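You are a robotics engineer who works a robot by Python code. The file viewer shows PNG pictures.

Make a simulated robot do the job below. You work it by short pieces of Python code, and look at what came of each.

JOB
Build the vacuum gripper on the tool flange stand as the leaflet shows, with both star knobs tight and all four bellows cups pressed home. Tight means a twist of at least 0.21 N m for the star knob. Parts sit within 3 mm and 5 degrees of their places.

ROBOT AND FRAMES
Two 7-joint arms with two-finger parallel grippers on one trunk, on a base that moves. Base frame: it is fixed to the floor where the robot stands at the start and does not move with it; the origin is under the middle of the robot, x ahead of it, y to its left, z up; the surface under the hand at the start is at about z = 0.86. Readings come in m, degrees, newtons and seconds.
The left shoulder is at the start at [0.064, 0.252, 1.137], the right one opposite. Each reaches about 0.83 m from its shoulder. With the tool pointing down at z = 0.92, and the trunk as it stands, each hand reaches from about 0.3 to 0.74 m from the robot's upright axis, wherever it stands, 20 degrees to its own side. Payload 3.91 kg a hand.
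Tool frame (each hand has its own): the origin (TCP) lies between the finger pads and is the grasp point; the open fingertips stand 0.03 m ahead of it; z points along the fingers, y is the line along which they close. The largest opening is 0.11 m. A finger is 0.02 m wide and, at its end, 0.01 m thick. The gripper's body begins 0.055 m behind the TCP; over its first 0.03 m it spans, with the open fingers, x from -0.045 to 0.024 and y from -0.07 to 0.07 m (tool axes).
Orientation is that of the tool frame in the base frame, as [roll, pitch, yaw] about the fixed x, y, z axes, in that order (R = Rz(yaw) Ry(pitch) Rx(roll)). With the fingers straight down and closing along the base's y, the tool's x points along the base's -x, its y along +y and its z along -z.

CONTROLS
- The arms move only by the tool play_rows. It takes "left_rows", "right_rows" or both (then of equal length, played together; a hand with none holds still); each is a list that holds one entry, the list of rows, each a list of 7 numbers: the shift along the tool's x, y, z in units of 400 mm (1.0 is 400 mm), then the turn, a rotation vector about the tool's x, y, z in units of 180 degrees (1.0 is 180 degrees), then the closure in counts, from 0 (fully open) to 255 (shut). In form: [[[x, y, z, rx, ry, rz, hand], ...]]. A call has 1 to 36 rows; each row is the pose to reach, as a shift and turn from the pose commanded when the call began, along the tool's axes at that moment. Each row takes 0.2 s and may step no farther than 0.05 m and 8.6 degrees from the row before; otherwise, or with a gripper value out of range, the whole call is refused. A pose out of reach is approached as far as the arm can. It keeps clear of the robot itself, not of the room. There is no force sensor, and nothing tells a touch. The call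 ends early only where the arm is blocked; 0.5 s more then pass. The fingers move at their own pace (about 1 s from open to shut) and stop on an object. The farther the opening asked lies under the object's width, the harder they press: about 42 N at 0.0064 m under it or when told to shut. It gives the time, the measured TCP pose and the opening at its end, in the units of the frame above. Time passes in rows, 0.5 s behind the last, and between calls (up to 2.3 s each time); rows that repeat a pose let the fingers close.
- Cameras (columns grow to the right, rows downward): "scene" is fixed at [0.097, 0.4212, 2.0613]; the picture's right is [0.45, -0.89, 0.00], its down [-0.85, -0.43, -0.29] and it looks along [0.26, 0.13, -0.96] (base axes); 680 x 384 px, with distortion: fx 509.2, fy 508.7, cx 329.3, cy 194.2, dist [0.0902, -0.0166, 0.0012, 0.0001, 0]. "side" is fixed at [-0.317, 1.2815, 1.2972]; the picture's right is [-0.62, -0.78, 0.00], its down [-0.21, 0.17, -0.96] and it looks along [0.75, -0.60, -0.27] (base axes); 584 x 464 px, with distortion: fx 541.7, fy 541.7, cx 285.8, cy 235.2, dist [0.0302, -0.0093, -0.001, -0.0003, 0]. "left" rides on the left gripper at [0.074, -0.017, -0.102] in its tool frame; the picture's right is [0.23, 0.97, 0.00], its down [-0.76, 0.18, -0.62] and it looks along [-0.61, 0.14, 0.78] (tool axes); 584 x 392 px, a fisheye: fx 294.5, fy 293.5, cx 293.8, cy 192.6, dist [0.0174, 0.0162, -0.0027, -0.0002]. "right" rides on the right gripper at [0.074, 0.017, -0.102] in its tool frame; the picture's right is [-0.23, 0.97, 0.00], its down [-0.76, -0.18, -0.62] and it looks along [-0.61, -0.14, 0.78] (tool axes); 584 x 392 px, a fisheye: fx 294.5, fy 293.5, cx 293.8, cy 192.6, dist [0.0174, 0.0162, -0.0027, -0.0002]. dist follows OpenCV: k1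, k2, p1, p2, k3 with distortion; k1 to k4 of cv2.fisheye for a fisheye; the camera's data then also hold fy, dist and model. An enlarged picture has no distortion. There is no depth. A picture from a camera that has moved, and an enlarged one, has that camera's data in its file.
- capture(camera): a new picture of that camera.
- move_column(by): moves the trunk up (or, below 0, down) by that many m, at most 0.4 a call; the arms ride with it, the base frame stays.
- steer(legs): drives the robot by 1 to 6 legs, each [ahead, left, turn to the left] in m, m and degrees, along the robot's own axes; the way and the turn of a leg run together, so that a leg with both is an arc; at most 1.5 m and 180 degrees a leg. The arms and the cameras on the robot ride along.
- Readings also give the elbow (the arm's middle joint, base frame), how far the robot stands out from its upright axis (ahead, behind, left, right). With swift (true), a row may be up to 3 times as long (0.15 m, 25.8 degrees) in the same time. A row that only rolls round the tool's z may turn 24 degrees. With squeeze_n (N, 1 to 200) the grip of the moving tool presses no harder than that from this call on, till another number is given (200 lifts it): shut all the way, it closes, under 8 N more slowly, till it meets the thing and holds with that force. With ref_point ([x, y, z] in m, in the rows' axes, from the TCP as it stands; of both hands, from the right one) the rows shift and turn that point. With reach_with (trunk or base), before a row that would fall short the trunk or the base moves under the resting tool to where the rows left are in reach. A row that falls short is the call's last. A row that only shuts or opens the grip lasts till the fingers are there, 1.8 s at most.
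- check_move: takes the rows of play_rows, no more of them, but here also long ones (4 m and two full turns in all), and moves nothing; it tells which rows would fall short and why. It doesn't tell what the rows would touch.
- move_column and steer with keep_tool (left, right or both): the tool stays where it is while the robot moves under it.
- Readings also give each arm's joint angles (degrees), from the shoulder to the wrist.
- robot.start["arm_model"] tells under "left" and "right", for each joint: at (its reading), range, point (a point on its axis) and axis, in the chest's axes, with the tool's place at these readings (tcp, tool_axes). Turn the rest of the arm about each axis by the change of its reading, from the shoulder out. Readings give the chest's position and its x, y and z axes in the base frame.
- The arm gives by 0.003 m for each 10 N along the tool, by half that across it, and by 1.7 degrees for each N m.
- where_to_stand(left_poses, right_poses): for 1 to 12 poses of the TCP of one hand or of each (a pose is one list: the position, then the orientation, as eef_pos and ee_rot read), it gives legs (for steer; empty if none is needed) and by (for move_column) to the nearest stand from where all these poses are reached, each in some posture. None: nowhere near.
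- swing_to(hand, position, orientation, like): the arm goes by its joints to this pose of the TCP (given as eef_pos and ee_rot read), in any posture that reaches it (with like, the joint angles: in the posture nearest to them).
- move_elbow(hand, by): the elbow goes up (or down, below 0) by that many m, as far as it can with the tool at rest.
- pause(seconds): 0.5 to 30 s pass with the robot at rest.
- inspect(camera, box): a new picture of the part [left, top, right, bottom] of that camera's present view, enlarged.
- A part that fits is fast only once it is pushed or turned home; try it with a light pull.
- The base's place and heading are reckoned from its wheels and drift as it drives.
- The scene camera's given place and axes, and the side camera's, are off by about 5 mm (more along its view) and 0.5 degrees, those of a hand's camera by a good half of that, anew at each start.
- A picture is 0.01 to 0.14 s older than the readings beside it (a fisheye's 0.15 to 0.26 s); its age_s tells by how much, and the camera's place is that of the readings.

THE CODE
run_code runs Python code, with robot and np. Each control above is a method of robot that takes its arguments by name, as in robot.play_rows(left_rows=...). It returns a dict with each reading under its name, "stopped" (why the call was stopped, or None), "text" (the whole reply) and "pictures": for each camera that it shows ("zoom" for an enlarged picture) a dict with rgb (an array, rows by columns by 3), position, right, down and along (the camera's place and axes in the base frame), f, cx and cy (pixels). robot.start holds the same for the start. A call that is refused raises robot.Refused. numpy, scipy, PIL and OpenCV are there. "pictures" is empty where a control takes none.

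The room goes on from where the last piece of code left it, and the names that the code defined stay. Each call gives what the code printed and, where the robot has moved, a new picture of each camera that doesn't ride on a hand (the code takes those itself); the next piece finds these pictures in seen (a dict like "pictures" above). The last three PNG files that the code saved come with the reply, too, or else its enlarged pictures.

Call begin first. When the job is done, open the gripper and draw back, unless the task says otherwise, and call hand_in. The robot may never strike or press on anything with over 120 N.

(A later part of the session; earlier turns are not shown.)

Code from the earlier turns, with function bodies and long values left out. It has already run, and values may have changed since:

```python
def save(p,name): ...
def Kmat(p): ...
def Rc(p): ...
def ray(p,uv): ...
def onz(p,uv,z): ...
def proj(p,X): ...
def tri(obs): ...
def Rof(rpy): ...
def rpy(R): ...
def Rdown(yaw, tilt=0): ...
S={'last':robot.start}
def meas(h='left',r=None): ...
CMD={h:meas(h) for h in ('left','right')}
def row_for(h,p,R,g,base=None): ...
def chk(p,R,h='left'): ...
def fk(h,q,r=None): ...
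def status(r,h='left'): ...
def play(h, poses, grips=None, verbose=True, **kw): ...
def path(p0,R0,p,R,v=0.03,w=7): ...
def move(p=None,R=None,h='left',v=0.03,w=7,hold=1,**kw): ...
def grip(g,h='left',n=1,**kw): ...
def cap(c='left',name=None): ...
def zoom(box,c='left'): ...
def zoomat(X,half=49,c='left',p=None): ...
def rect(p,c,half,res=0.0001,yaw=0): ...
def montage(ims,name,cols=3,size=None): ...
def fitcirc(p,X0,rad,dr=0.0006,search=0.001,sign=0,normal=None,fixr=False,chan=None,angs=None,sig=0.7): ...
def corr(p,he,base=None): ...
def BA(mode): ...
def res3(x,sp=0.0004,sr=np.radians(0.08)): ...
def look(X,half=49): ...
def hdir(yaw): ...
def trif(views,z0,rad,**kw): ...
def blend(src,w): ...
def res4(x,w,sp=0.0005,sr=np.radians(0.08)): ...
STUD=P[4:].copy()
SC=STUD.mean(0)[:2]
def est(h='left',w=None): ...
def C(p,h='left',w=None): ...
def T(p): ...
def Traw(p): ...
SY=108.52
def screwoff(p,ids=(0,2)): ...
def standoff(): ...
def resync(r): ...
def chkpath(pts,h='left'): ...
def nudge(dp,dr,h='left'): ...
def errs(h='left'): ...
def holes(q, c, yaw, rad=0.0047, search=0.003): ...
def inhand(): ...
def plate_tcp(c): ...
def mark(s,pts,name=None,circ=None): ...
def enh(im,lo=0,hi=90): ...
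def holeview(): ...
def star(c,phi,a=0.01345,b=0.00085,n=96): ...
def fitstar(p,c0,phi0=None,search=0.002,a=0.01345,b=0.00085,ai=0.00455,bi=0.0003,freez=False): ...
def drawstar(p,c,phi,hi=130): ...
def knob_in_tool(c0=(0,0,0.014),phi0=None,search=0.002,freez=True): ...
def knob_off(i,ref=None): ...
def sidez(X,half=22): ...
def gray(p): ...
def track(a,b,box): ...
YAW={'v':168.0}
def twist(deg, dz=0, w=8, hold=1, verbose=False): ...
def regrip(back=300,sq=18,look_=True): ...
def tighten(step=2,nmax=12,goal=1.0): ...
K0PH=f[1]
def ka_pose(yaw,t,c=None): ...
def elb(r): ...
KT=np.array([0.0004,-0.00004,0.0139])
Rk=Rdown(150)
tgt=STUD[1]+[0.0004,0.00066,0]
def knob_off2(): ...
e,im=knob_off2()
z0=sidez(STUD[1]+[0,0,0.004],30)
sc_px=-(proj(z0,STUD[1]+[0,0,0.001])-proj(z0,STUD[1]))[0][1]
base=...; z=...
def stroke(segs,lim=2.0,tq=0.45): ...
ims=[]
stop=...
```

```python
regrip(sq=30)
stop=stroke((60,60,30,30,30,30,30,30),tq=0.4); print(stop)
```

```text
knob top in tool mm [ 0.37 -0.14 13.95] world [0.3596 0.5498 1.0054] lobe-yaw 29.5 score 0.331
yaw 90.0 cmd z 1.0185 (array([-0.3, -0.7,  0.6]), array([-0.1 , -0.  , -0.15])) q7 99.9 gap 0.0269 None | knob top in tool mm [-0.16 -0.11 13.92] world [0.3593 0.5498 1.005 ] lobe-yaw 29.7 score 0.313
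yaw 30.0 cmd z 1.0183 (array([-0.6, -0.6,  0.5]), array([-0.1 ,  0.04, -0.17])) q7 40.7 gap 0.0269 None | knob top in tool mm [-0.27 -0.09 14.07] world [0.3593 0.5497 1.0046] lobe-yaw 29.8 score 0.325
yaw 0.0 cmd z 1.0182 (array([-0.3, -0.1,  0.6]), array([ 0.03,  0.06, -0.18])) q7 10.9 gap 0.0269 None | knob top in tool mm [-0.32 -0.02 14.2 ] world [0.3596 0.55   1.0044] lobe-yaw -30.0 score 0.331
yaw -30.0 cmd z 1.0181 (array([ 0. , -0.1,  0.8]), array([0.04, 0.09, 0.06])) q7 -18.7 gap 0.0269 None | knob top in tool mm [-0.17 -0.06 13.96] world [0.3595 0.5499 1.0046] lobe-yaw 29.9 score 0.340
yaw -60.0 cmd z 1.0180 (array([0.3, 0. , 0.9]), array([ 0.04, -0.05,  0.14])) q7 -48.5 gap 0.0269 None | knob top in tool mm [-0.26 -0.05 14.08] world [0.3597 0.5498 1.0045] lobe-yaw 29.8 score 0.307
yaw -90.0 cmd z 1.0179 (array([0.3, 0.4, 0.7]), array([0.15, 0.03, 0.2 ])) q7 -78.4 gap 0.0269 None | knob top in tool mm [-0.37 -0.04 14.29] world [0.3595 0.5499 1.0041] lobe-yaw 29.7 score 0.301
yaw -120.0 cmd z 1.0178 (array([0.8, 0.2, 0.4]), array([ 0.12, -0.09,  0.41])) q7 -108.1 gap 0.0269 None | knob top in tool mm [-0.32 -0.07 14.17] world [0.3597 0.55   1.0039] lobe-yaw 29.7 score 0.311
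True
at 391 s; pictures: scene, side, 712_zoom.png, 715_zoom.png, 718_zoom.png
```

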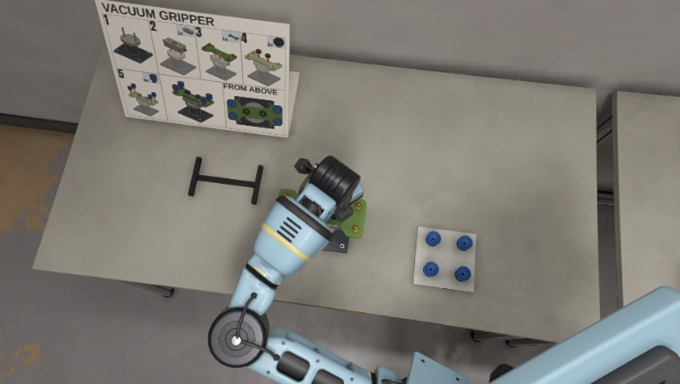

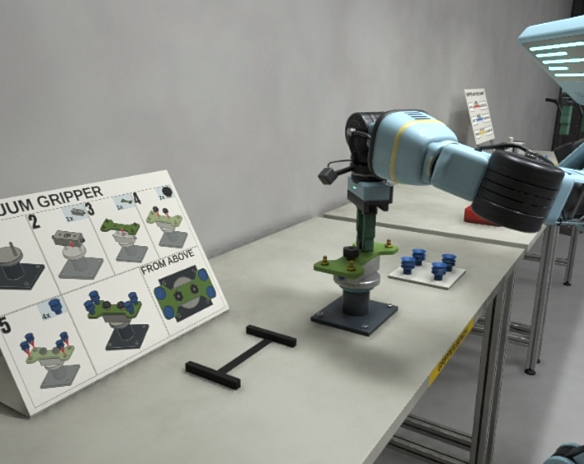

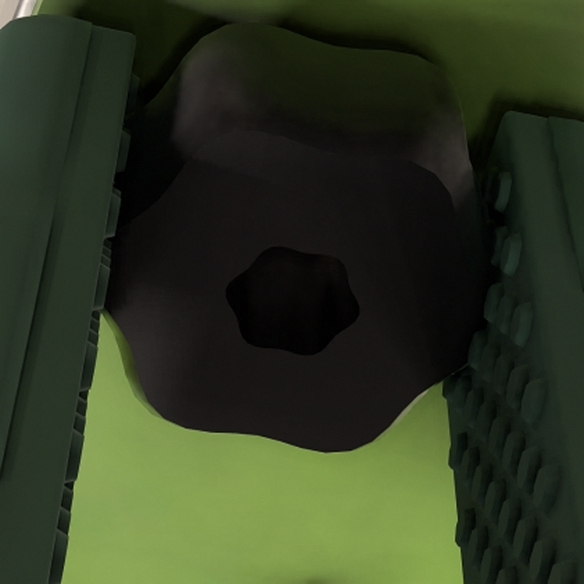

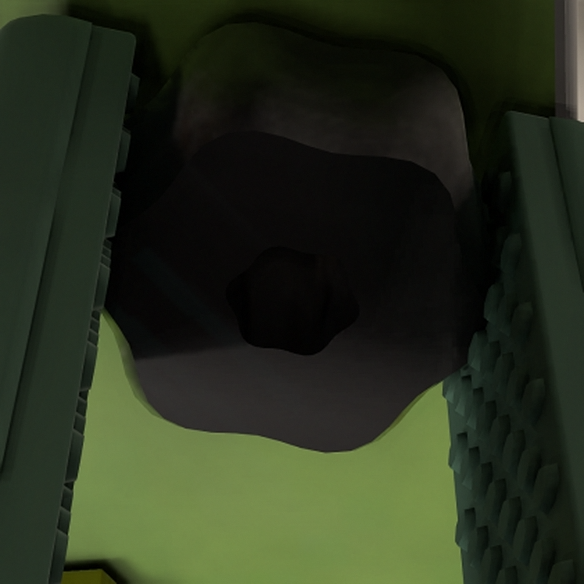

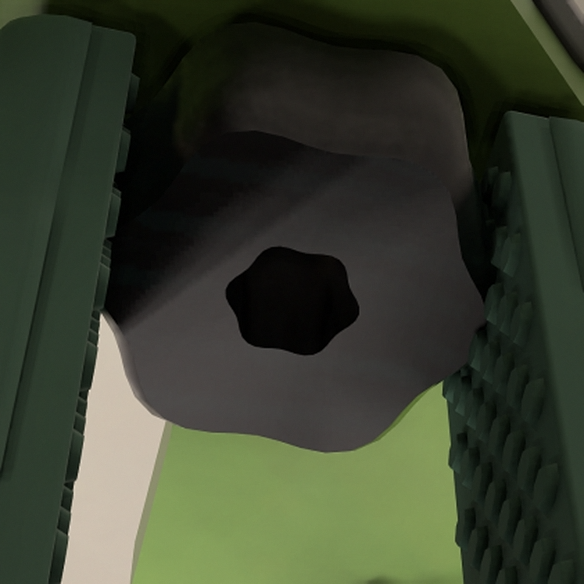

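```python
e1=errs(); q7a=S['last']['left_joint angles'][6]
r=grip(150,n=2,verbose=False); e2=errs(); print('spring-back deg',e1[1][2]-e2[1][2],'q7',q7a-r['left_joint angles'][6])
twist(-183,0,w=20,hold=1); r=twist(3,0,hold=2); print('free',errs(),r['left_joint angles'][6],YAW)
kt,dphi,q,f=knob_in_tool(KT,search=0.0015)
d=CMD['left'][1]@(kt-np.array([0,0,KT[2]]))
if np.linalg.norm(d)>0.0006: move(CMD['left'][0]+d,hold=2); knob_in_tool(KT,search=0.0015)
r=grip(255,n=2,squeeze_n=30); print('gripped',errs())
tighten(7,8,0.9)
```

```text
spring-back deg 0.21999999999999997 q7 0.0
free (array([ 1. , -0.7,  0.2]), array([ 0.06, -0.05,  0.18])) 70.9 {'v': 60.0}
knob top in tool mm [-0.39  1.03 14.36] world [0.3593 0.5505 1.0036] lobe-yaw -29.8 score 0.319
t=396.1 pos [0.3601 0.5509 1.0173] err(mm) [ 1.4 -0.  -0.1] rot err [ 0.09 -0.05  0.2 ] gap 0.0448 q [62.9, 105.0, -25.4, 107.2, 104.4, -94.3, 70.5] stopped: None
knob top in tool mm [ 0.64 -0.45 13.11] world [0.3596 0.5501 1.0043] lobe-yaw -29.8 score 0.316
t=397.5 pos [0.3605 0.5506 1.0174] err(mm) [ 1.8 -0.3  0. ] rot err [ 0.04 -0.14  0.2 ] gap 0.0269 q [63.0, 105.0, -25.5, 107.3, 104.5, -94.2, 70.6] stopped: None
gripped (array([ 1.7, -0.6, -0. ]), array([ 0.02, -0.13,  0.17]))
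yaw 53.0 (array([ 1.6, -0.6,  0.2]), array([-0.06, -0.13,  0.46])) q7 63.9 gap 0.0269 None | knob top in tool mm [ 0.82 -0.09 12.81] world [0.3593 0.5499 1.0047] lobe-yaw -29.9 score 0.318
    knob world phase 23.36
yaw 46.0 (array([ 1.8, -0.6,  0.2]), array([-0.03, -0.13,  0.61])) q7 57.1 gap 0.0269 None | knob top in tool mm [ 0.71 -0.08 12.99] world [0.3594 0.55   1.0045] lobe-yaw 29.9 score 0.317
    knob world phase 16.28
yaw 39.0 (array([ 1.7, -0.3,  0.3]), array([ 0.02, -0.15,  0.44])) q7 50.0 gap 0.0269 None | knob top in tool mm [ 0.66 -0.05 13.09] world [0.3593 0.5503 1.0044] lobe-yaw 29.8 score 0.318
    knob world phase 9.09
yaw 32.0 (array([ 1.9, -1.4, -0.4]), array([-0.07, -0.22,  0.63])) q7 43.3 gap 0.0269 None | knob top in tool mm [ 0.5  -0.01 13.34] world [0.3595 0.5498 1.0038] lobe-yaw -30.0 score 0.324
    knob world phase 2.38
yaw 25.0 (array([ 1.8, -1.3, -0.3]), array([-0.04, -0.13,  0.7 ])) q7 36.4 gap 0.0269 None | knob top in tool mm [ 0.81 -0.06 12.79] world [0.3591 0.5497 1.0044] lobe-yaw -29.7 score 0.325
    knob world phase 55.70
yaw 18.0 (array([ 1.8, -1.5, -0.3]), array([-0.07, -0.14,  0.82])) q7 29.6 gap 0.0269 None | knob top in tool mm [ 0.85 -0.1  12.76] world [0.3591 0.5496 1.0044] lobe-yaw 29.9 score 0.321
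    knob world phase 48.42
yaw 11.0 (array([ 2. , -1.5, -0.5]), array([-0.15, -0.15,  0.87])) q7 22.5 gap 0.0269 None | knob top in tool mm [ 0.64 -0.01 13.13] world [0.3593 0.5498 1.0039] lobe-yaw -29.6 score 0.319
    knob world phase 41.94
yaw 4.0 (array([ 1.8, -1.5, -0.3]), array([-0.19, -0.21,  0.77])) q7 15.5 gap 0.0269 None | knob top in tool mm [ 0.55 -0.01 13.26] world [0.3593 0.55   1.0039] lobe-yaw 30.0 score 0.318
    knob world phase 34.43
at 403 s; pictures: scene, side, 747_zoom.png, 750_zoom.png, 753_zoom.png
```

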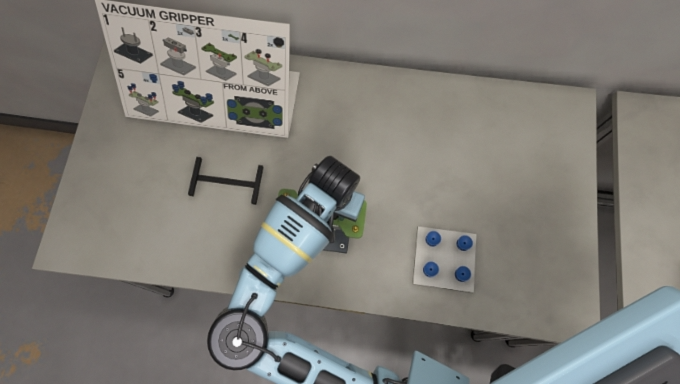

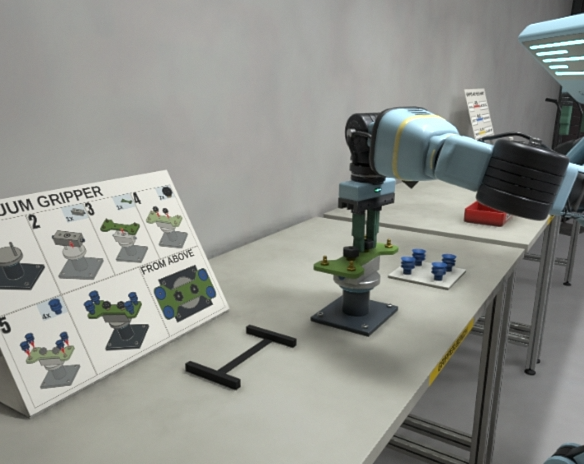

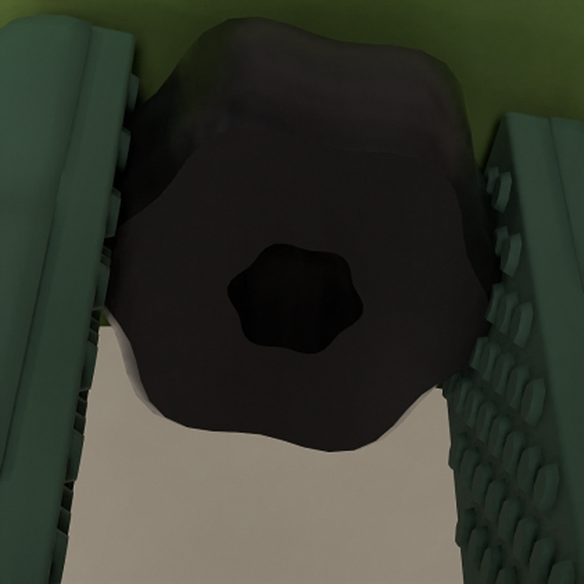

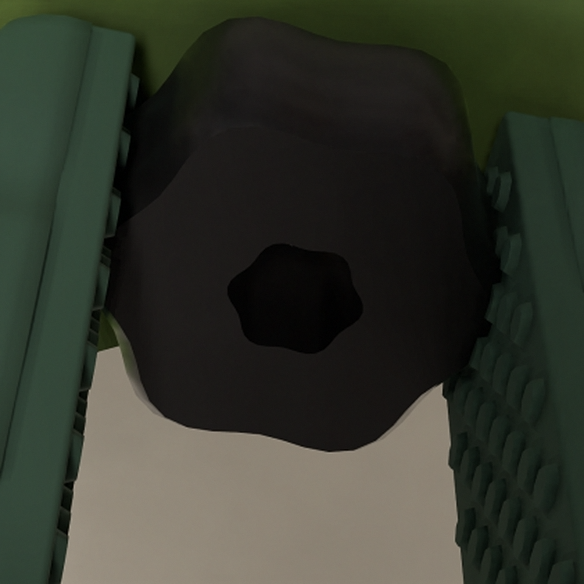

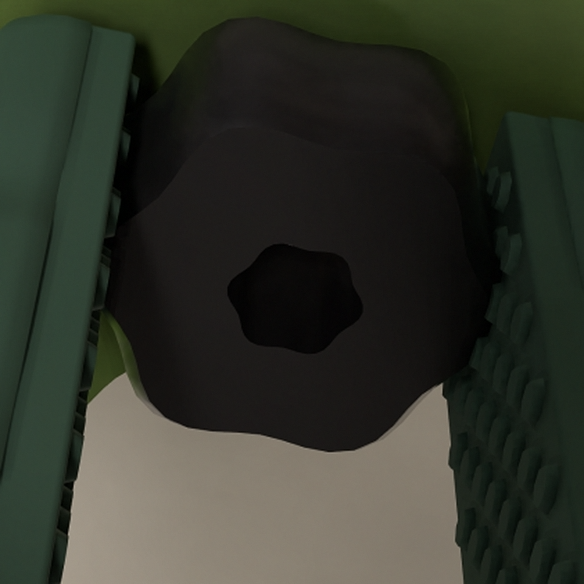

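```python
tighten(4,4,1.15)
def release_check():
    e1=errs(); q7a=S['last']['left_joint angles'][6]
    r=grip(150,n=2,verbose=False); e2=errs(); sb=e1[1][2]-e2[1][2]; print('spring-back deg %.2f (%.2f N m)'%(sb,sb/1.7),'q7 %.1f'%(q7a-r['left_joint angles'][6]))
    kt,dphi,q,f=knob_in_tool(KT,search=0.002); print('phase',f[1]); return f
K1PH=release_check()[1]
r=move(CMD['left'][0]+[0,0,0.035],v=0.01,hold=1)
z=sidez([*SC,0.99],30); save(z,'m.png')
```

```text
yaw 0.0 (array([ 1.9, -1.4, -0.3]), array([-0.13, -0.26,  0.9 ])) q7 11.7 gap 0.0271 None | knob top in tool mm [ 0.54 -0.01 13.22] world [0.3593 0.55   1.004 ] lobe-yaw -29.8 score 0.331
    knob world phase 30.74
yaw -4.0 (array([ 1.8, -1.5, -0.3]), array([-0.01, -0.22,  0.38])) q7 7.3 gap 0.0271 None | knob top in tool mm [ 0.45 -0.01 13.34] world [0.3594 0.55   1.0038] lobe-yaw -29.5 score 0.338
    knob world phase 26.77
yaw -8.0 (array([ 1.3, -1.2, -0.4]), array([-0.07, -0.22,  0.82])) q7 3.8 gap 0.0271 None | knob top in tool mm [ 0.7  -0.03 12.87] world [0.3589 0.5502 1.0042] lobe-yaw -29.6 score 0.340
    knob world phase 22.93
yaw -12.0 (array([ 1. , -1.2, -0.4]), array([-0.16, -0.11,  0.69])) q7 -0.4 gap 0.0271 None | knob top in tool mm [ 0.7  -0.03 12.83] world [0.3587 0.5503 1.0043] lobe-yaw -29.4 score 0.343
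    knob world phase 19.00
spring-back deg 0.59 (0.35 N m) q7 0.4
knob top in tool mm [-0.85 -0.11 12.72] world [0.3591 0.5503 1.0048] lobe-yaw -29.1 score 0.351
phase 19.003613510684026
t=408.2 pos [0.3599 0.5501 1.0512] err(mm) [ 1.2 -0.8 -1.2] rot err [0.22 0.06 0.1 ] gap 0.0451 q [63.7, 101.8, -18.3, 105.2, 103.8, -102.9, -0.5] stopped: None
at 408 s; pictures: scene, side, m.png
```

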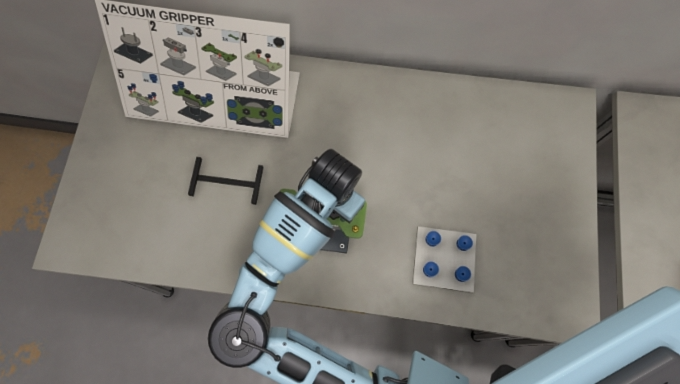

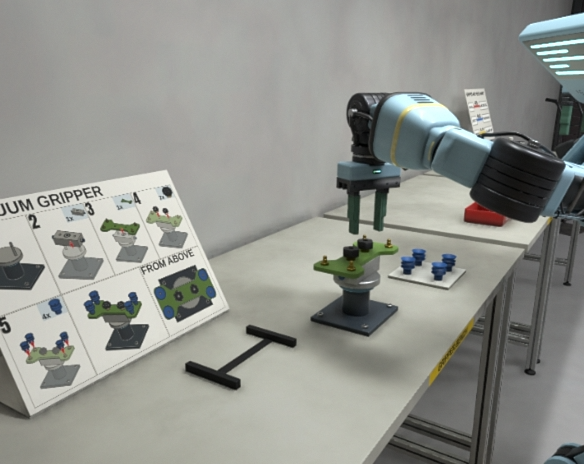

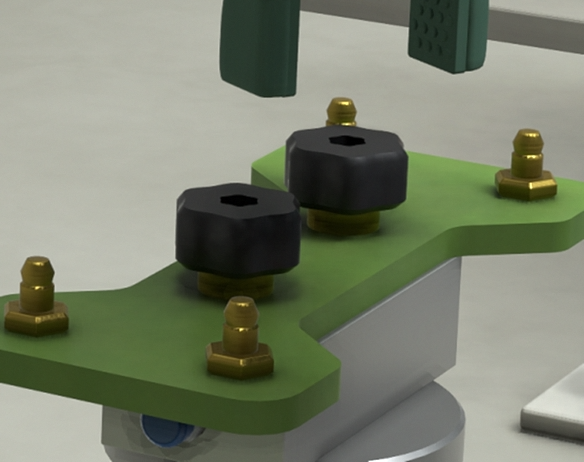

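```python
def goto_knob(i,ph,yaw_near):
    yaw=ph+30+60*np.round((yaw_near-ph-30)/60); YAW['v']=yaw
    move([STUD[i][0]-0.001,STUD[i][1]+0.0005,1.052],Rdown(yaw+3),hold=0,verbose=False)
    move([STUD[i][0]-0.001,STUD[i][1]+0.0005,1.0187],Rdown(yaw),v=0.008,hold=3)
    for k in range(2):
        kt,dphi,q,f=knob_in_tool(KT,search=0.0025); d=CMD['left'][1]@(kt-np.array([0,0,KT[2]]))
        if np.linalg.norm(d)<0.0007: break
        move(CMD['left'][0]+d*0.7,hold=3,verbose=False)
    print('phase',f[1]); grip(255,n=2,squeeze_n=30,verbose=False); print('gripped',errs(),S['last']['left_joint angles'][6],S['last']['left_finger_gap'])
def fine(step=0.3,n=8):
    q0=S['last']['left_joint angles'][6]; out=[]
    for k in range(n):
        r=twist(step,0,hold=1); out.append((round(step*(k+1),2),float(errs()[1][2]),round(step*(k+1)-(q0-r['left_joint angles'][6]),2)))
    print('(turn asked, lag, q7 lag)',out)
goto_knob(0,K0PH,45)
fine()
```

```text
t=412.1 pos [0.3403 0.6052 1.0186] err(mm) [ 0.9 -2.3 -0.1] rot err [ 0.21 -0.07 -0.05] gap 0.0451 q [61.9, 112.1, -32.1, 100.1, 108.5, -88.5, 43.7] stopped: None
knob top in tool mm [-0.15  0.29 14.52] world [0.3399 0.6067 1.0044] lobe-yaw -29.9 score 0.333
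phase 15.856446004856991
gripped (array([ 0.5, -1.5,  0.5]), array([ 0.25, -0.06, -0.04])) 43.7 0.027
(turn asked, lag, q7 lag) [(0.3, 0.26, 0.3), (0.6, 0.4, 0.4), (0.9, 0.54, 0.6), (1.2, 0.64, 0.7), (1.5, 0.68, 0.6), (1.8, 0.66, 0.6), (2.1, 0.61, 0.5), (2.4, 0.56, 0.5)]
at 418 s; pictures: scene, side, 776_zoom.png
```

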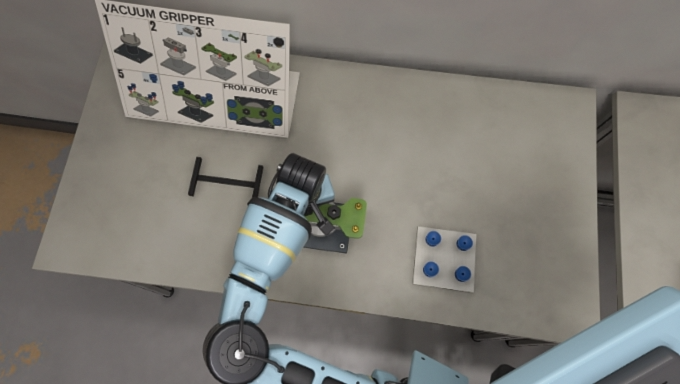

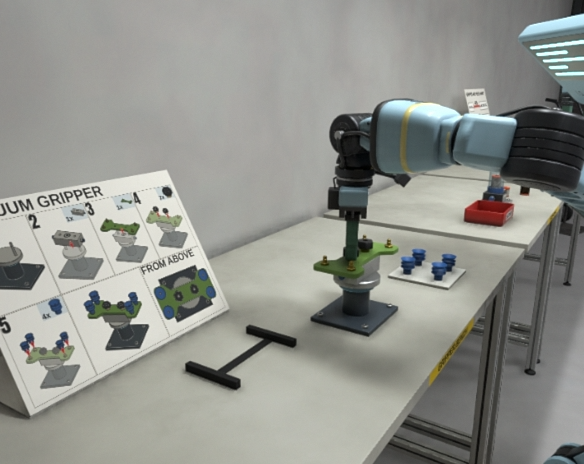

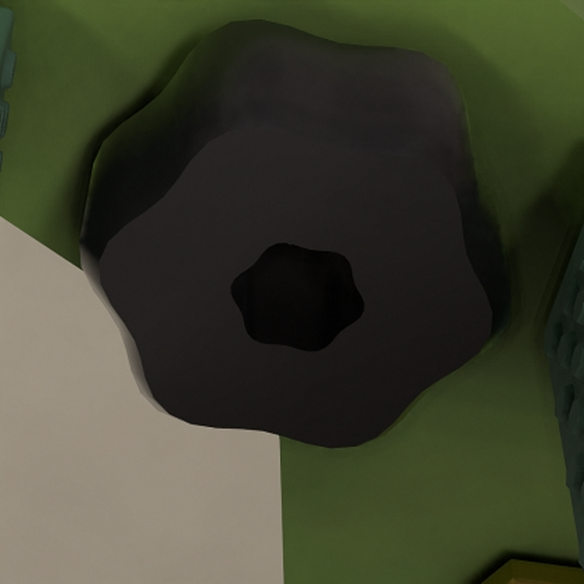

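```python
K0PH=release_check()[1]
move(CMD['left'][0]+[0,0,0.04],v=0.01,hold=0)
grip(60,n=1,verbose=False)
NV=[]
for yaw,off,tilt in [(18.5,-0.005,0),(18.5,0.03,15)]:
    r=move(np.array([*SC,1.085])+hdir(yaw)*off,Rdown(yaw,tilt),hold=4); print(errs())
    p=C(cap()); zs=[]
    for s in (1,-1):
        c=np.array([*SC,0.995])+hdir(SY)*0.08*s
        zs.append(C(zoomat(c+np.outer([-1,1],hdir(SY+90))*0.025,25,p=p)))
    NV.append((p,zs))
montage([z['rgb'] for p,zs in NV for z in zs],'m.png',2); save(NV[0][0],'l.png')
```

```text
spring-back deg 0.49 (0.29 N m) q7 0.6
knob top in tool mm [ 0.1  -1.37 14.48] world [0.3403 0.6062 1.0051] lobe-yaw -29.6 score 0.332
phase 13.798932570404729
t=419.6 pos [0.3388 0.6068 1.06  ] err(mm) [-0.6 -0.7  1.3] rot err [ 0.14 -0.15  0.05] gap 0.0451 q [60.3, 112.6, -24.8, 97.1, 110.0, -94.8, 40.8] stopped: None
t=422.0 pos [0.3448 0.575  1.0854] err(mm) [-0.4 -1.9  0.4] rot err [ 0.06 -0.19  0.3 ] gap 0.0837 q [58.9, 110.3, -16.0, 99.8, 110.0, -100.5, 22.5] stopped: None
(array([-0.1, -1.4,  0.5]), array([ 0.14, -0.21,  0.26]))
t=423.5 pos [0.3788 0.5868 1.085 ] err(mm) [ 0.4 -1.2  0. ] rot err [ 0.22 -0.03  0.35] gap 0.0837 q [22.0, 118.7, 3.4, 81.2, 122.0, -104.2, 13.0] stopped: None
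(array([ 0.2, -2.2, -0.5]), array([0.21, 0.04, 0.26]))
at 424 s; pictures: scene, side, m.png, l.png
```

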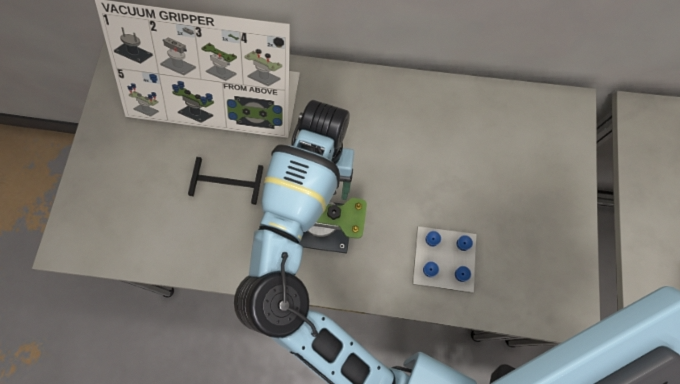

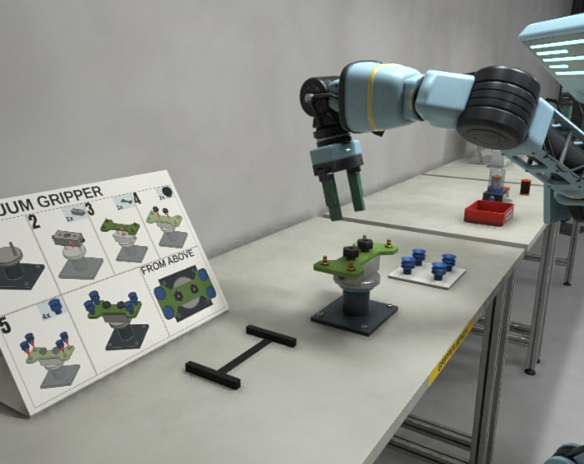

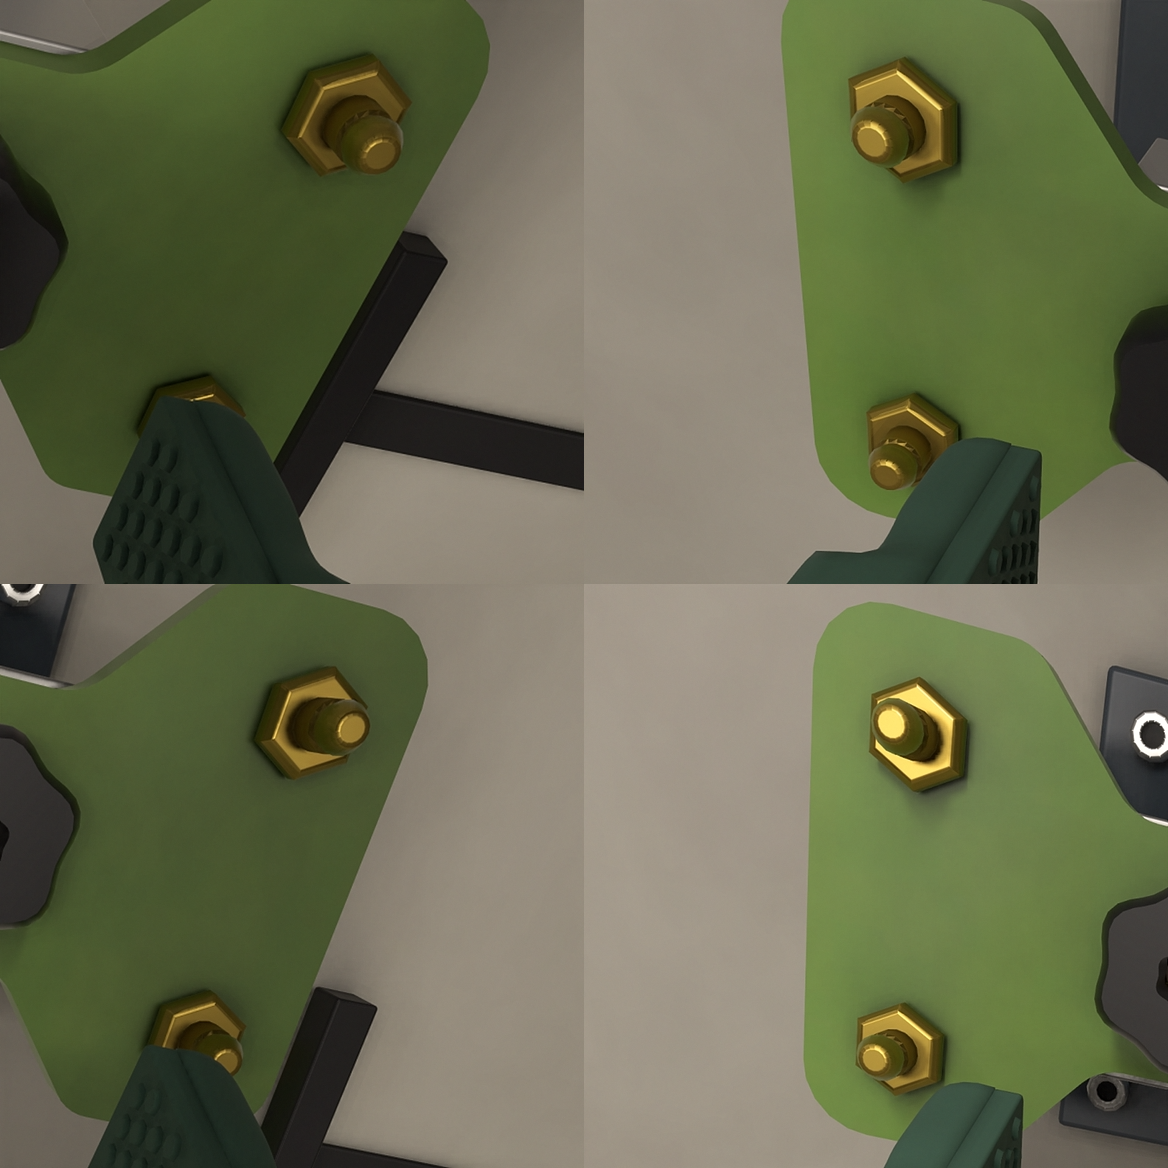

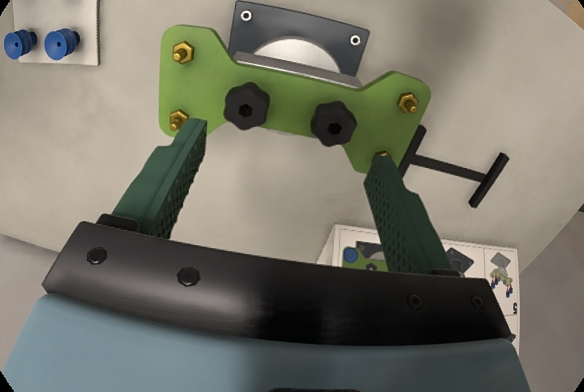

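```python
nudge([0,-1.3,0],[0.15,-0.05,0.1])
def loc(X): d=np.array(X)-[*SC,0]; return np.round([d@hdir(SY)*1e3,d@hdir(SY-90)*1e3,X[2]*1e3],2)
for s,a,b in [(0,(377,153),(350,142)),(1,(287,138),(307,136)),(1,(301,468),(290,473))]:
    (X,e),r_=trif([(NV[0][1][s],a),(NV[1][1][s],b)],1.0,0.002,dr=0.0005,search=0.0005); print(X,e,r_,loc(X))
print(loc(onz(NV[1][1][0],(230,473),1.0005)))
CT=np.array([[0.4308,0.3177],[0.4531,0.2473],[0.3599,0.2926],[0.3844,0.2246]])
move([0.40,0.42,1.08],Rdown(18.5),hold=0)
CV=[]
for pos in ([0.42,0.275,1.0],[0.345,0.25,0.975]):
    r=move(pos,Rdown(18.5),hold=4); print(errs(),r['left_elbow']); p=C(cap()); CV.append((p,C(zoomat(np.c_[CT,[0.895]*4],30,p=p))))
montage([z['rgb'] for p,z in CV],'m.png',2)
z=sidez([0.41,0.27,0.88],36); save(z,'s.png')
```

```text
[0.2988 0.648  0.9967] [0.0004, 0.0004] 0.0019523143895464497 [ 82.16 -26.47 996.66]
[0.3496 0.4929 0.9969] [0.0, 0.0] 0.001970631050769194 [-81.1  -27.57 996.94]
[0.3999 0.5085 0.9942] [0.0002, 0.0002] 0.0020019918426259008 [-82.22  25.13 994.25]
[  79.93   24.11 1000.5 ]
t=425.3 pos [0.4008 0.422  1.0808] err(mm) [0.8 2.  0.8] rot err [-0.09 -0.03  0.1 ] gap 0.0837 q [26.6, 123.9, 11.1, 112.1, 124.1, -83.6, 43.1] stopped: None
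t=427.4 pos [0.4224 0.2756 1.0019] err(mm) [2.4 0.6 1.9] rot err [-0.13  0.06  0.1 ] gap 0.0837 q [0.4, 135.5, 31.4, 121.8, 121.7, -65.6, 67.4] stopped: None
(array([2.5, 0.8, 2.2]), array([-0.14,  0.11,  0.15])) [0.2155, 0.4731, 1.304]
t=428.9 pos [0.3484 0.2494 0.977 ] err(mm) [ 3.4 -0.6  2. ] rot err [-0.09 -0.03  0.1 ] gap 0.0837 q [4.5, 134.5, 30.2, 138.2, 116.9, -59.8, 81.0] stopped: None
(array([ 3.3, -0.1,  2.4]), array([-0.1 ,  0.04,  0.11])) [0.1968, 0.4797, 1.3106]
at 429 s; pictures: scene, side, m.png, s.png
```

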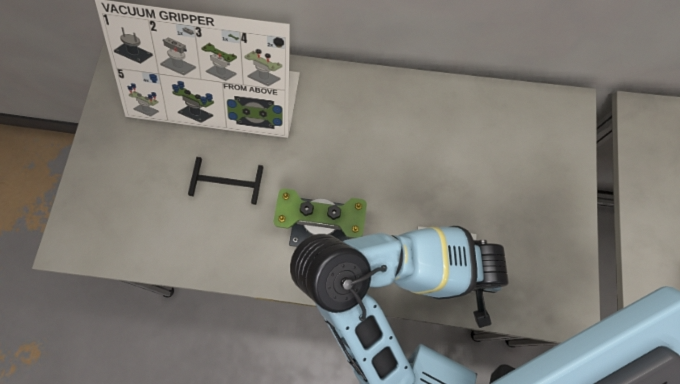

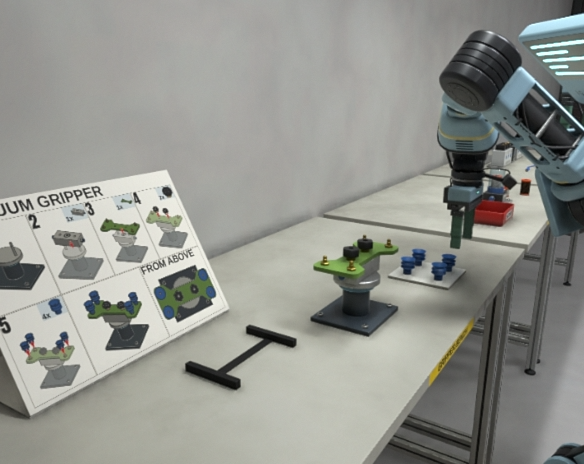

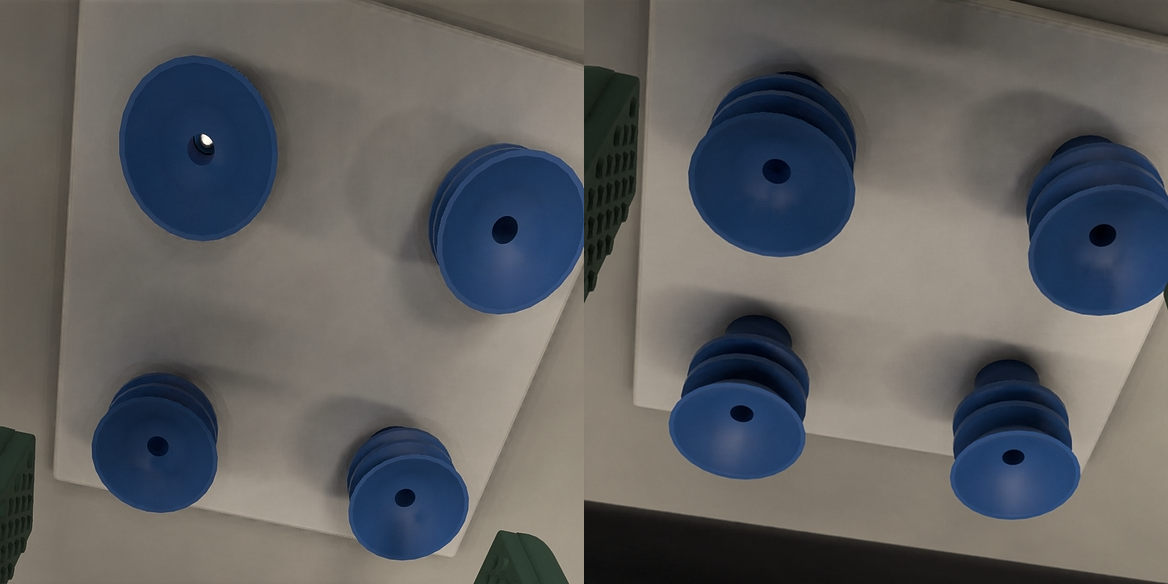

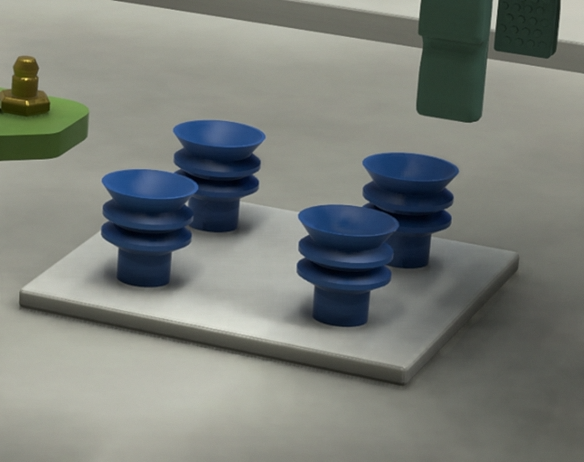

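```python
A,B=CV[0][1],CV[1][1]
CUP=[]
for a,b in [((199,148),(188,184)),((512,232),(516,250)),((155,454),(153,430)),((409,503),(431,474))]:
    X0,e=tri([(A,a),(B,b)])
    (X,e),r_=trif([(A,a),(B,b)],X0[2],0.016,dr=0.0015,search=0.001); print(X0,X,e,r_); CUP.append(X)
print('inner hole',tri([(A,(158,446)),(B,(158,413))]),tri([(A,(405,498)),(B,(430,457))]))
print('tray corners',tri([(A,(55,478)),(B,(50,404))]),tri([(A,(455,556)),(B,(504,470))]))
# profile from the side picture
zc=z
X=CUP[1]; o=zc['position']; 
def height_at(zc,uv,X):
    o,d=ray(zc,uv); t=(np.array(X[:2])-o[:2])@d[:2]/(d[:2]@d[:2]); return (o+d*t)[2],t
for nm,uv in [('rim',(348,220)),('b1',(346,250)),('b2',(344,274)),('foot',(341,318))]: print(nm,height_at(zc,uv,X))
print('px/mm',zc['f']/height_at(zc,(348,220),X)[1]/1e3)
```

```text
[0.3833 0.2356 0.9028] [0.3844 0.236  0.9025] [0.0001, 0.0001] 0.016912739469687958
[0.3611 0.3029 0.9036] [0.3615 0.3044 0.9026] [0.0001, 0.0001] 0.016880995681587477
[0.452  0.2585 0.9025] [0.4528 0.2588 0.9026] [0.0001, 0.0001] 0.01697505977523263
[0.4274 0.3254 0.9047] [0.43   0.3272 0.9027] [0.0001, 0.0001] 0.016760451595169215
inner hole (array([0.4529, 0.259 , 0.8953]), [0.0001, 0.0001]) (array([0.4301, 0.3277, 0.8954]), [0.0002, 0.0002])
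tray corners (array([0.4949, 0.2381, 0.8655]), [0.0, 0.0]) (array([0.4521, 0.3736, 0.8606]), [0.0009, 0.0009])
rim (np.float64(0.9052700976359387), np.float64(1.252478012266691))
b1 (np.float64(0.8942956646119972), np.float64(1.25595571701433))
b2 (np.float64(0.8854634520275336), np.float64(1.2588168199407939))
foot (np.float64(0.8692024176218854), np.float64(1.2642292697668729))
px/mm 2.777294264595298
at 429 s; pictures: none, as the robot has not moved
```

```python
RC=Rdown(18.5)
grip(120,n=1,verbose=False)
zs0=sidez([*SC,0.99],38); 
def cupfit(c0,search=0.003,freez=True):
    q=look(c0,55)
    c,r_,s=fitcirc(q,np.array(c0,float),0.0169,0.0004,search,chan=(-0.5,0,1.0),angs=np.arange(0,360,5))
    if freez:
        o=q['position']; c2=o+(c-o)*0.0169/r_
    else: c2=c
    return c,c2,r_,s,q
r=move([CUP[3][0]-0.003,CUP[3][1],0.95],RC,hold=4); print(errs())
c,c2,r_,s,q=cupfit(CUP[3]); print(c,c2,r_,s)
montage([mark(q,[c],circ=[(c,r_)]),zs0['rgb']],'m.png',2)
```

```text
t=431.8 pos [0.4295 0.331  0.9515] err(mm) [2.5 3.8 1.5] rot err [-0.13  0.06  0.1 ] gap 0.058 q [-2.1, 128.7, 24.3, 120.7, 113.3, -63.2, 62.6] stopped: None
(array([2.5, 3.4, 2.4]), array([-0.14,  0.1 ,  0.17]))
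[0.4298 0.3266 0.9027] [0.4299 0.3266 0.9025] 0.01687517321170798 2.8908847897755945
at 432 s; pictures: scene, side, m.png
```

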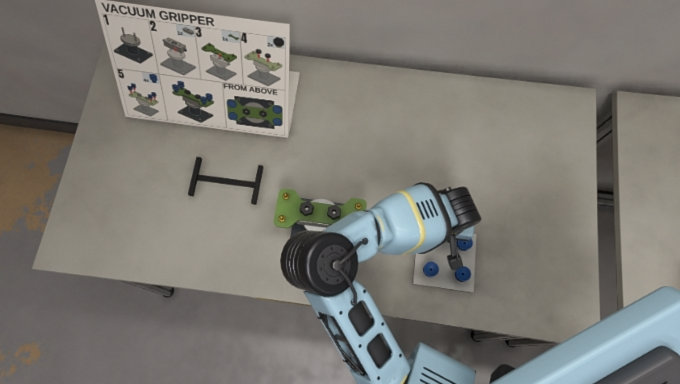

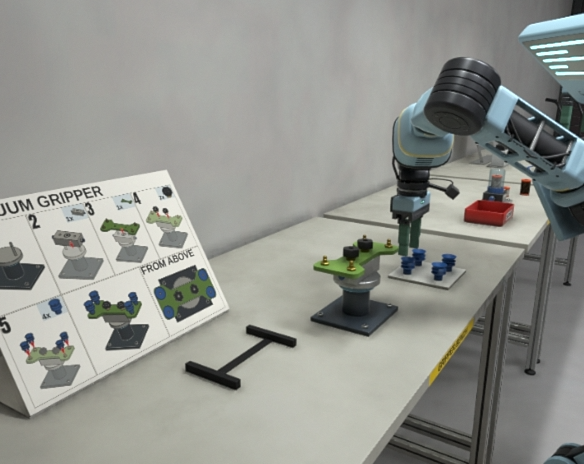

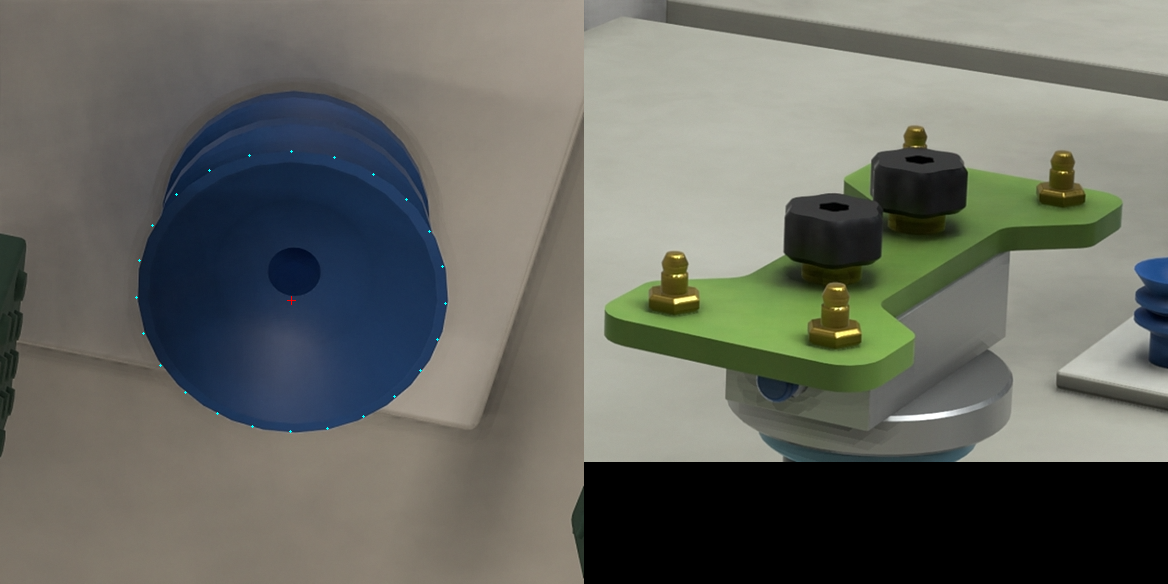

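```python
def nip(s,l,z=1.0): return np.array([*SC,z])+hdir(SY)*s+hdir(SY-90)*l
print('knob tops',height_at(zs0,(250,207),STUD[0])[0],height_at(zs0,(336,160),STUD[1])[0])
for uv,X in [((92,254),nip(.081,.026)),((252,285),nip(.081,-.026)),((332,128),nip(-.081,.026)),((479,153),nip(-.081,-.026)),((250,326),nip(.081,-.026)),((250,339),nip(.081,-.026))]: print(height_at(zs0,uv,X)[0])
CH=np.array([0,0,0.0065])
def cup_in_tool():
    pc,Rcm=est(); c,c2,r_,s,q=cupfit(pc+Rcm@CH,0.0035); pc,Rcm=q['tcp']; ct=Rcm.T@(c2-pc); print('cup rim in tool mm',np.round(ct*1e3,2),'world',c2,'score %.2f'%s); return ct,mark(q,[c],circ=[(c,r_)])
def down_to_cup(c,q):
    d=c-q['tcp'][0]; pt=CMD['left'][0]+d+[0,0,CH[2]]
    move(pt+[0,0,0.02],v=0.01,hold=0,verbose=False); move(pt,v=0.006,hold=4)
    for k in range(2):
        ct,im=cup_in_tool()
        if np.linalg.norm((ct-CH)[:2])<0.0006 and abs(ct[2]-CH[2])<0.0012: break
        move(CMD['left'][0]+CMD['left'][1]@(ct-CH)*0.85,hold=4,verbose=False)
    return im
im=down_to_cup(c,q)
z=sidez([*CUP[3][:2],0.89],25); montage([im,z['rgb']],'m.png',2)
```

```text
knob tops 1.0069057971976578 1.0066104749866196
1.0015880242553488
1.0016399073823652
1.0008386868058852
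1.0005327340136738
0.9894424117713378
0.9855642983316442
t=434.5 pos [0.4292 0.3254 0.9083] err(mm) [0.9 0.9 0.5] rot err [-0.09 -0.03  0.1 ] gap 0.058 q [-8.4, 130.3, 23.2, 121.4, 108.3, -56.8, 65.8] stopped: None
cup rim in tool mm [-1.84  1.74  5.58] world [0.4302 0.3274 0.9029] score 3.17
cup rim in tool mm [0.78 0.21 5.22] world [0.4298 0.3268 0.904 ] score 2.97
at 437 s; pictures: scene, side, m.png
```

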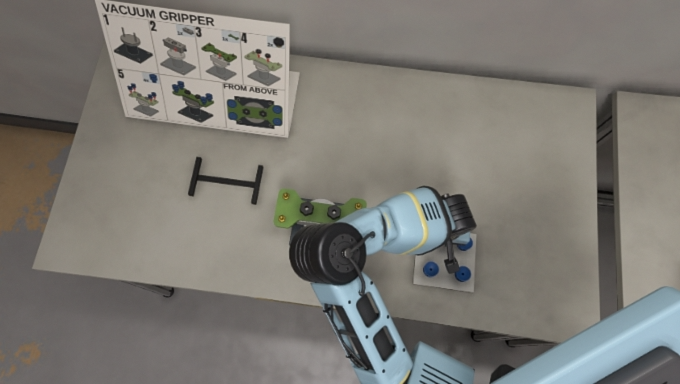

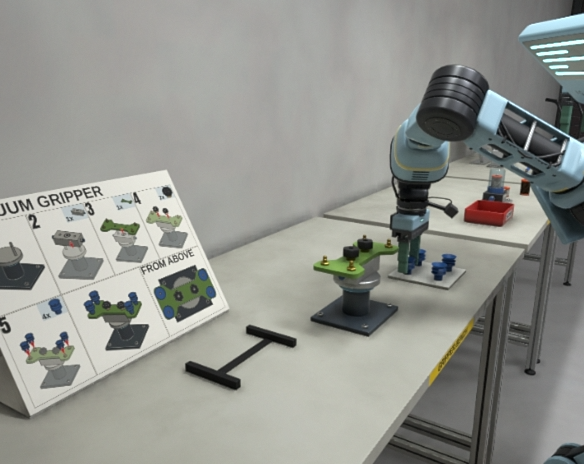

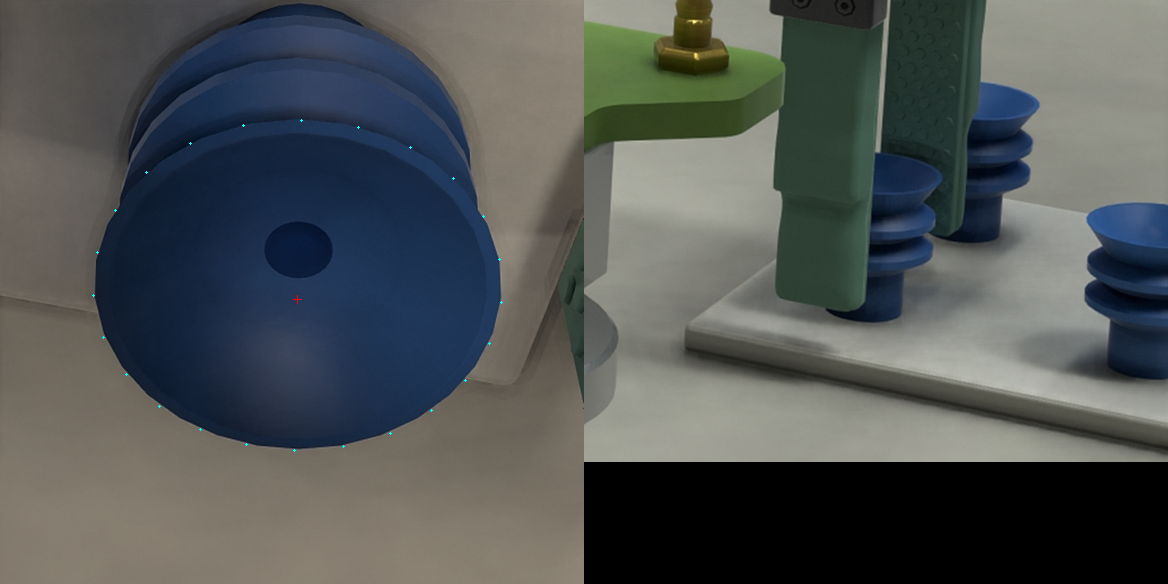

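```python
NZ=0.9986
ct0,im0=cup_in_tool()
r=grip(255,n=3,squeeze_n=25)
r=move(CMD['left'][0]+[0,0,0.02],v=0.004,hold=0)
r=move(CMD['left'][0]+[0,0,0.03],v=0.01,hold=3)
ct,im=cup_in_tool()
z=sidez([*CUP[3][:2],0.905],32); montage([im,z['rgb']],'m.png',2)
```

```text
cup rim in tool mm [-1.13  0.61  7.82] world [0.4309 0.3275 0.9027] score 2.88
t=438.5 pos [0.4315 0.3264 0.9108] err(mm) [2.8 0.  1.1] rot err [-0.09 -0.03  0.1 ] gap 0.0318 q [-8.1, 130.0, 23.2, 121.2, 108.6, -57.1, 65.5] stopped: None
t=439.8 pos [0.4288 0.3255 0.9313] err(mm) [ 0.1 -0.9  1.6] rot err [-0.09 -0.03  0.1 ] gap 0.0318 q [-5.1, 129.4, 23.7, 121.3, 110.9, -59.9, 64.3] stopped: None
t=441.1 pos [0.4292 0.3271 0.9617] err(mm) [0.5 0.7 2. ] rot err [-0.09 -0.03  0.1 ] gap 0.0318 q [-1.2, 128.9, 24.9, 120.7, 114.3, -64.2, 62.4] stopped: None
cup rim in tool mm [-0.39 -0.17  6.49] world [0.4293 0.327  0.9544] score 3.38
at 441 s; pictures: scene, side, m.png
```

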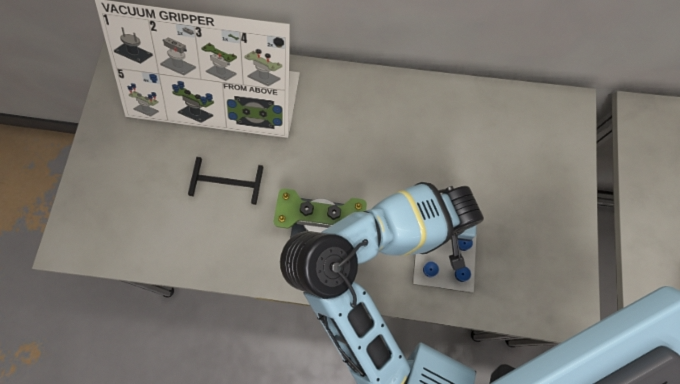

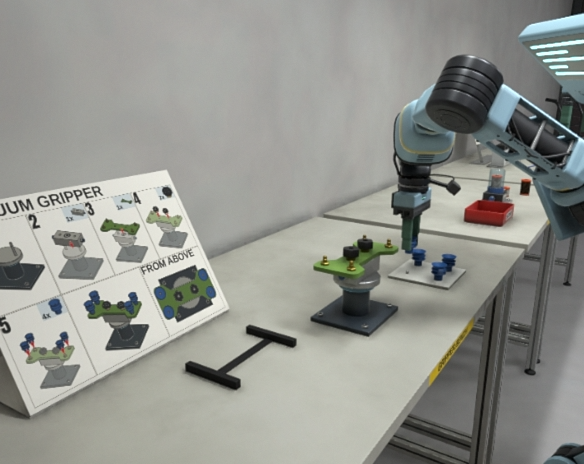

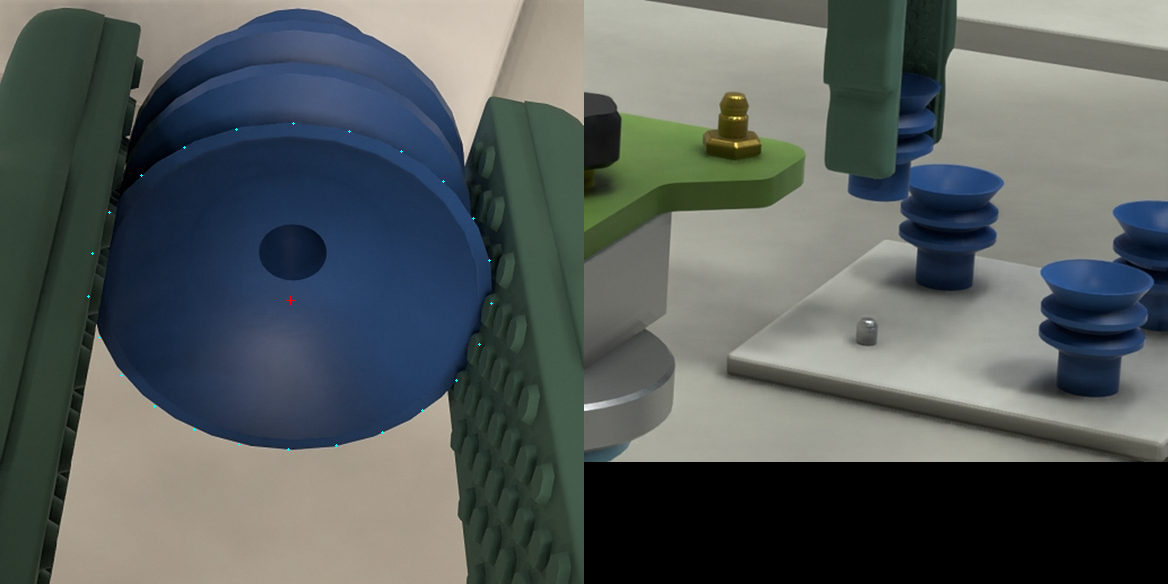

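```python
CTL=ct.copy()
def nipfit(X,search=0.003):
    q=look(X,30); c,r_,s=fitcirc(q,np.array(X,float),0.002,0.0002,search,fixr=True,sign=-1,chan=(0.6,0.5,-0.1)); return c,s,q
def carry(X):
    p=CMD['left'][0]; move([p[0],p[1],1.085],hold=0,verbose=False); move([X[0],X[1],1.09],RC,hold=0,verbose=False)
    r=move([X[0],X[1],1.07],RC,v=0.01,hold=4); print(errs(),r['left_elbow'])
N=nip(0.0815,0.026,NZ)
carry(N)
c,s,q=nipfit(N); print(loc(c),s)
N2=nip(0.0815,-0.026,NZ); c2,s2,q2=nipfit(N2); print(loc(c2),s2)
ct,im=cup_in_tool()
montage([mark(q,[c],circ=[(c,0.002)]),mark(q2,[c2],circ=[(c2,0.002)]),im],'m.png',3)
```

```text
t=446.7 pos [0.3492 0.6635 1.069 ] err(mm) [ 0.4 -0.6 -1. ] rot err [-0.09 -0.03  0.1 ] gap 0.0318 q [51.4, 109.1, -16.0, 82.1, 106.9, -98.9, 5.9] stopped: None
(array([-0.6,  0.3, -1.1]), array([-0.1 ,  0.06,  0.15])) [0.0587, 0.5697, 1.2037]
[ 81.98  26.26 998.6 ] 1.5923478387994332
[ 81.93 -26.53 998.6 ] 8.401501315237404
cup rim in tool mm [-0.65 -0.03  6.83] world [0.349  0.6644 1.0625] score 2.95
at 447 s; pictures: scene, side, m.png
```

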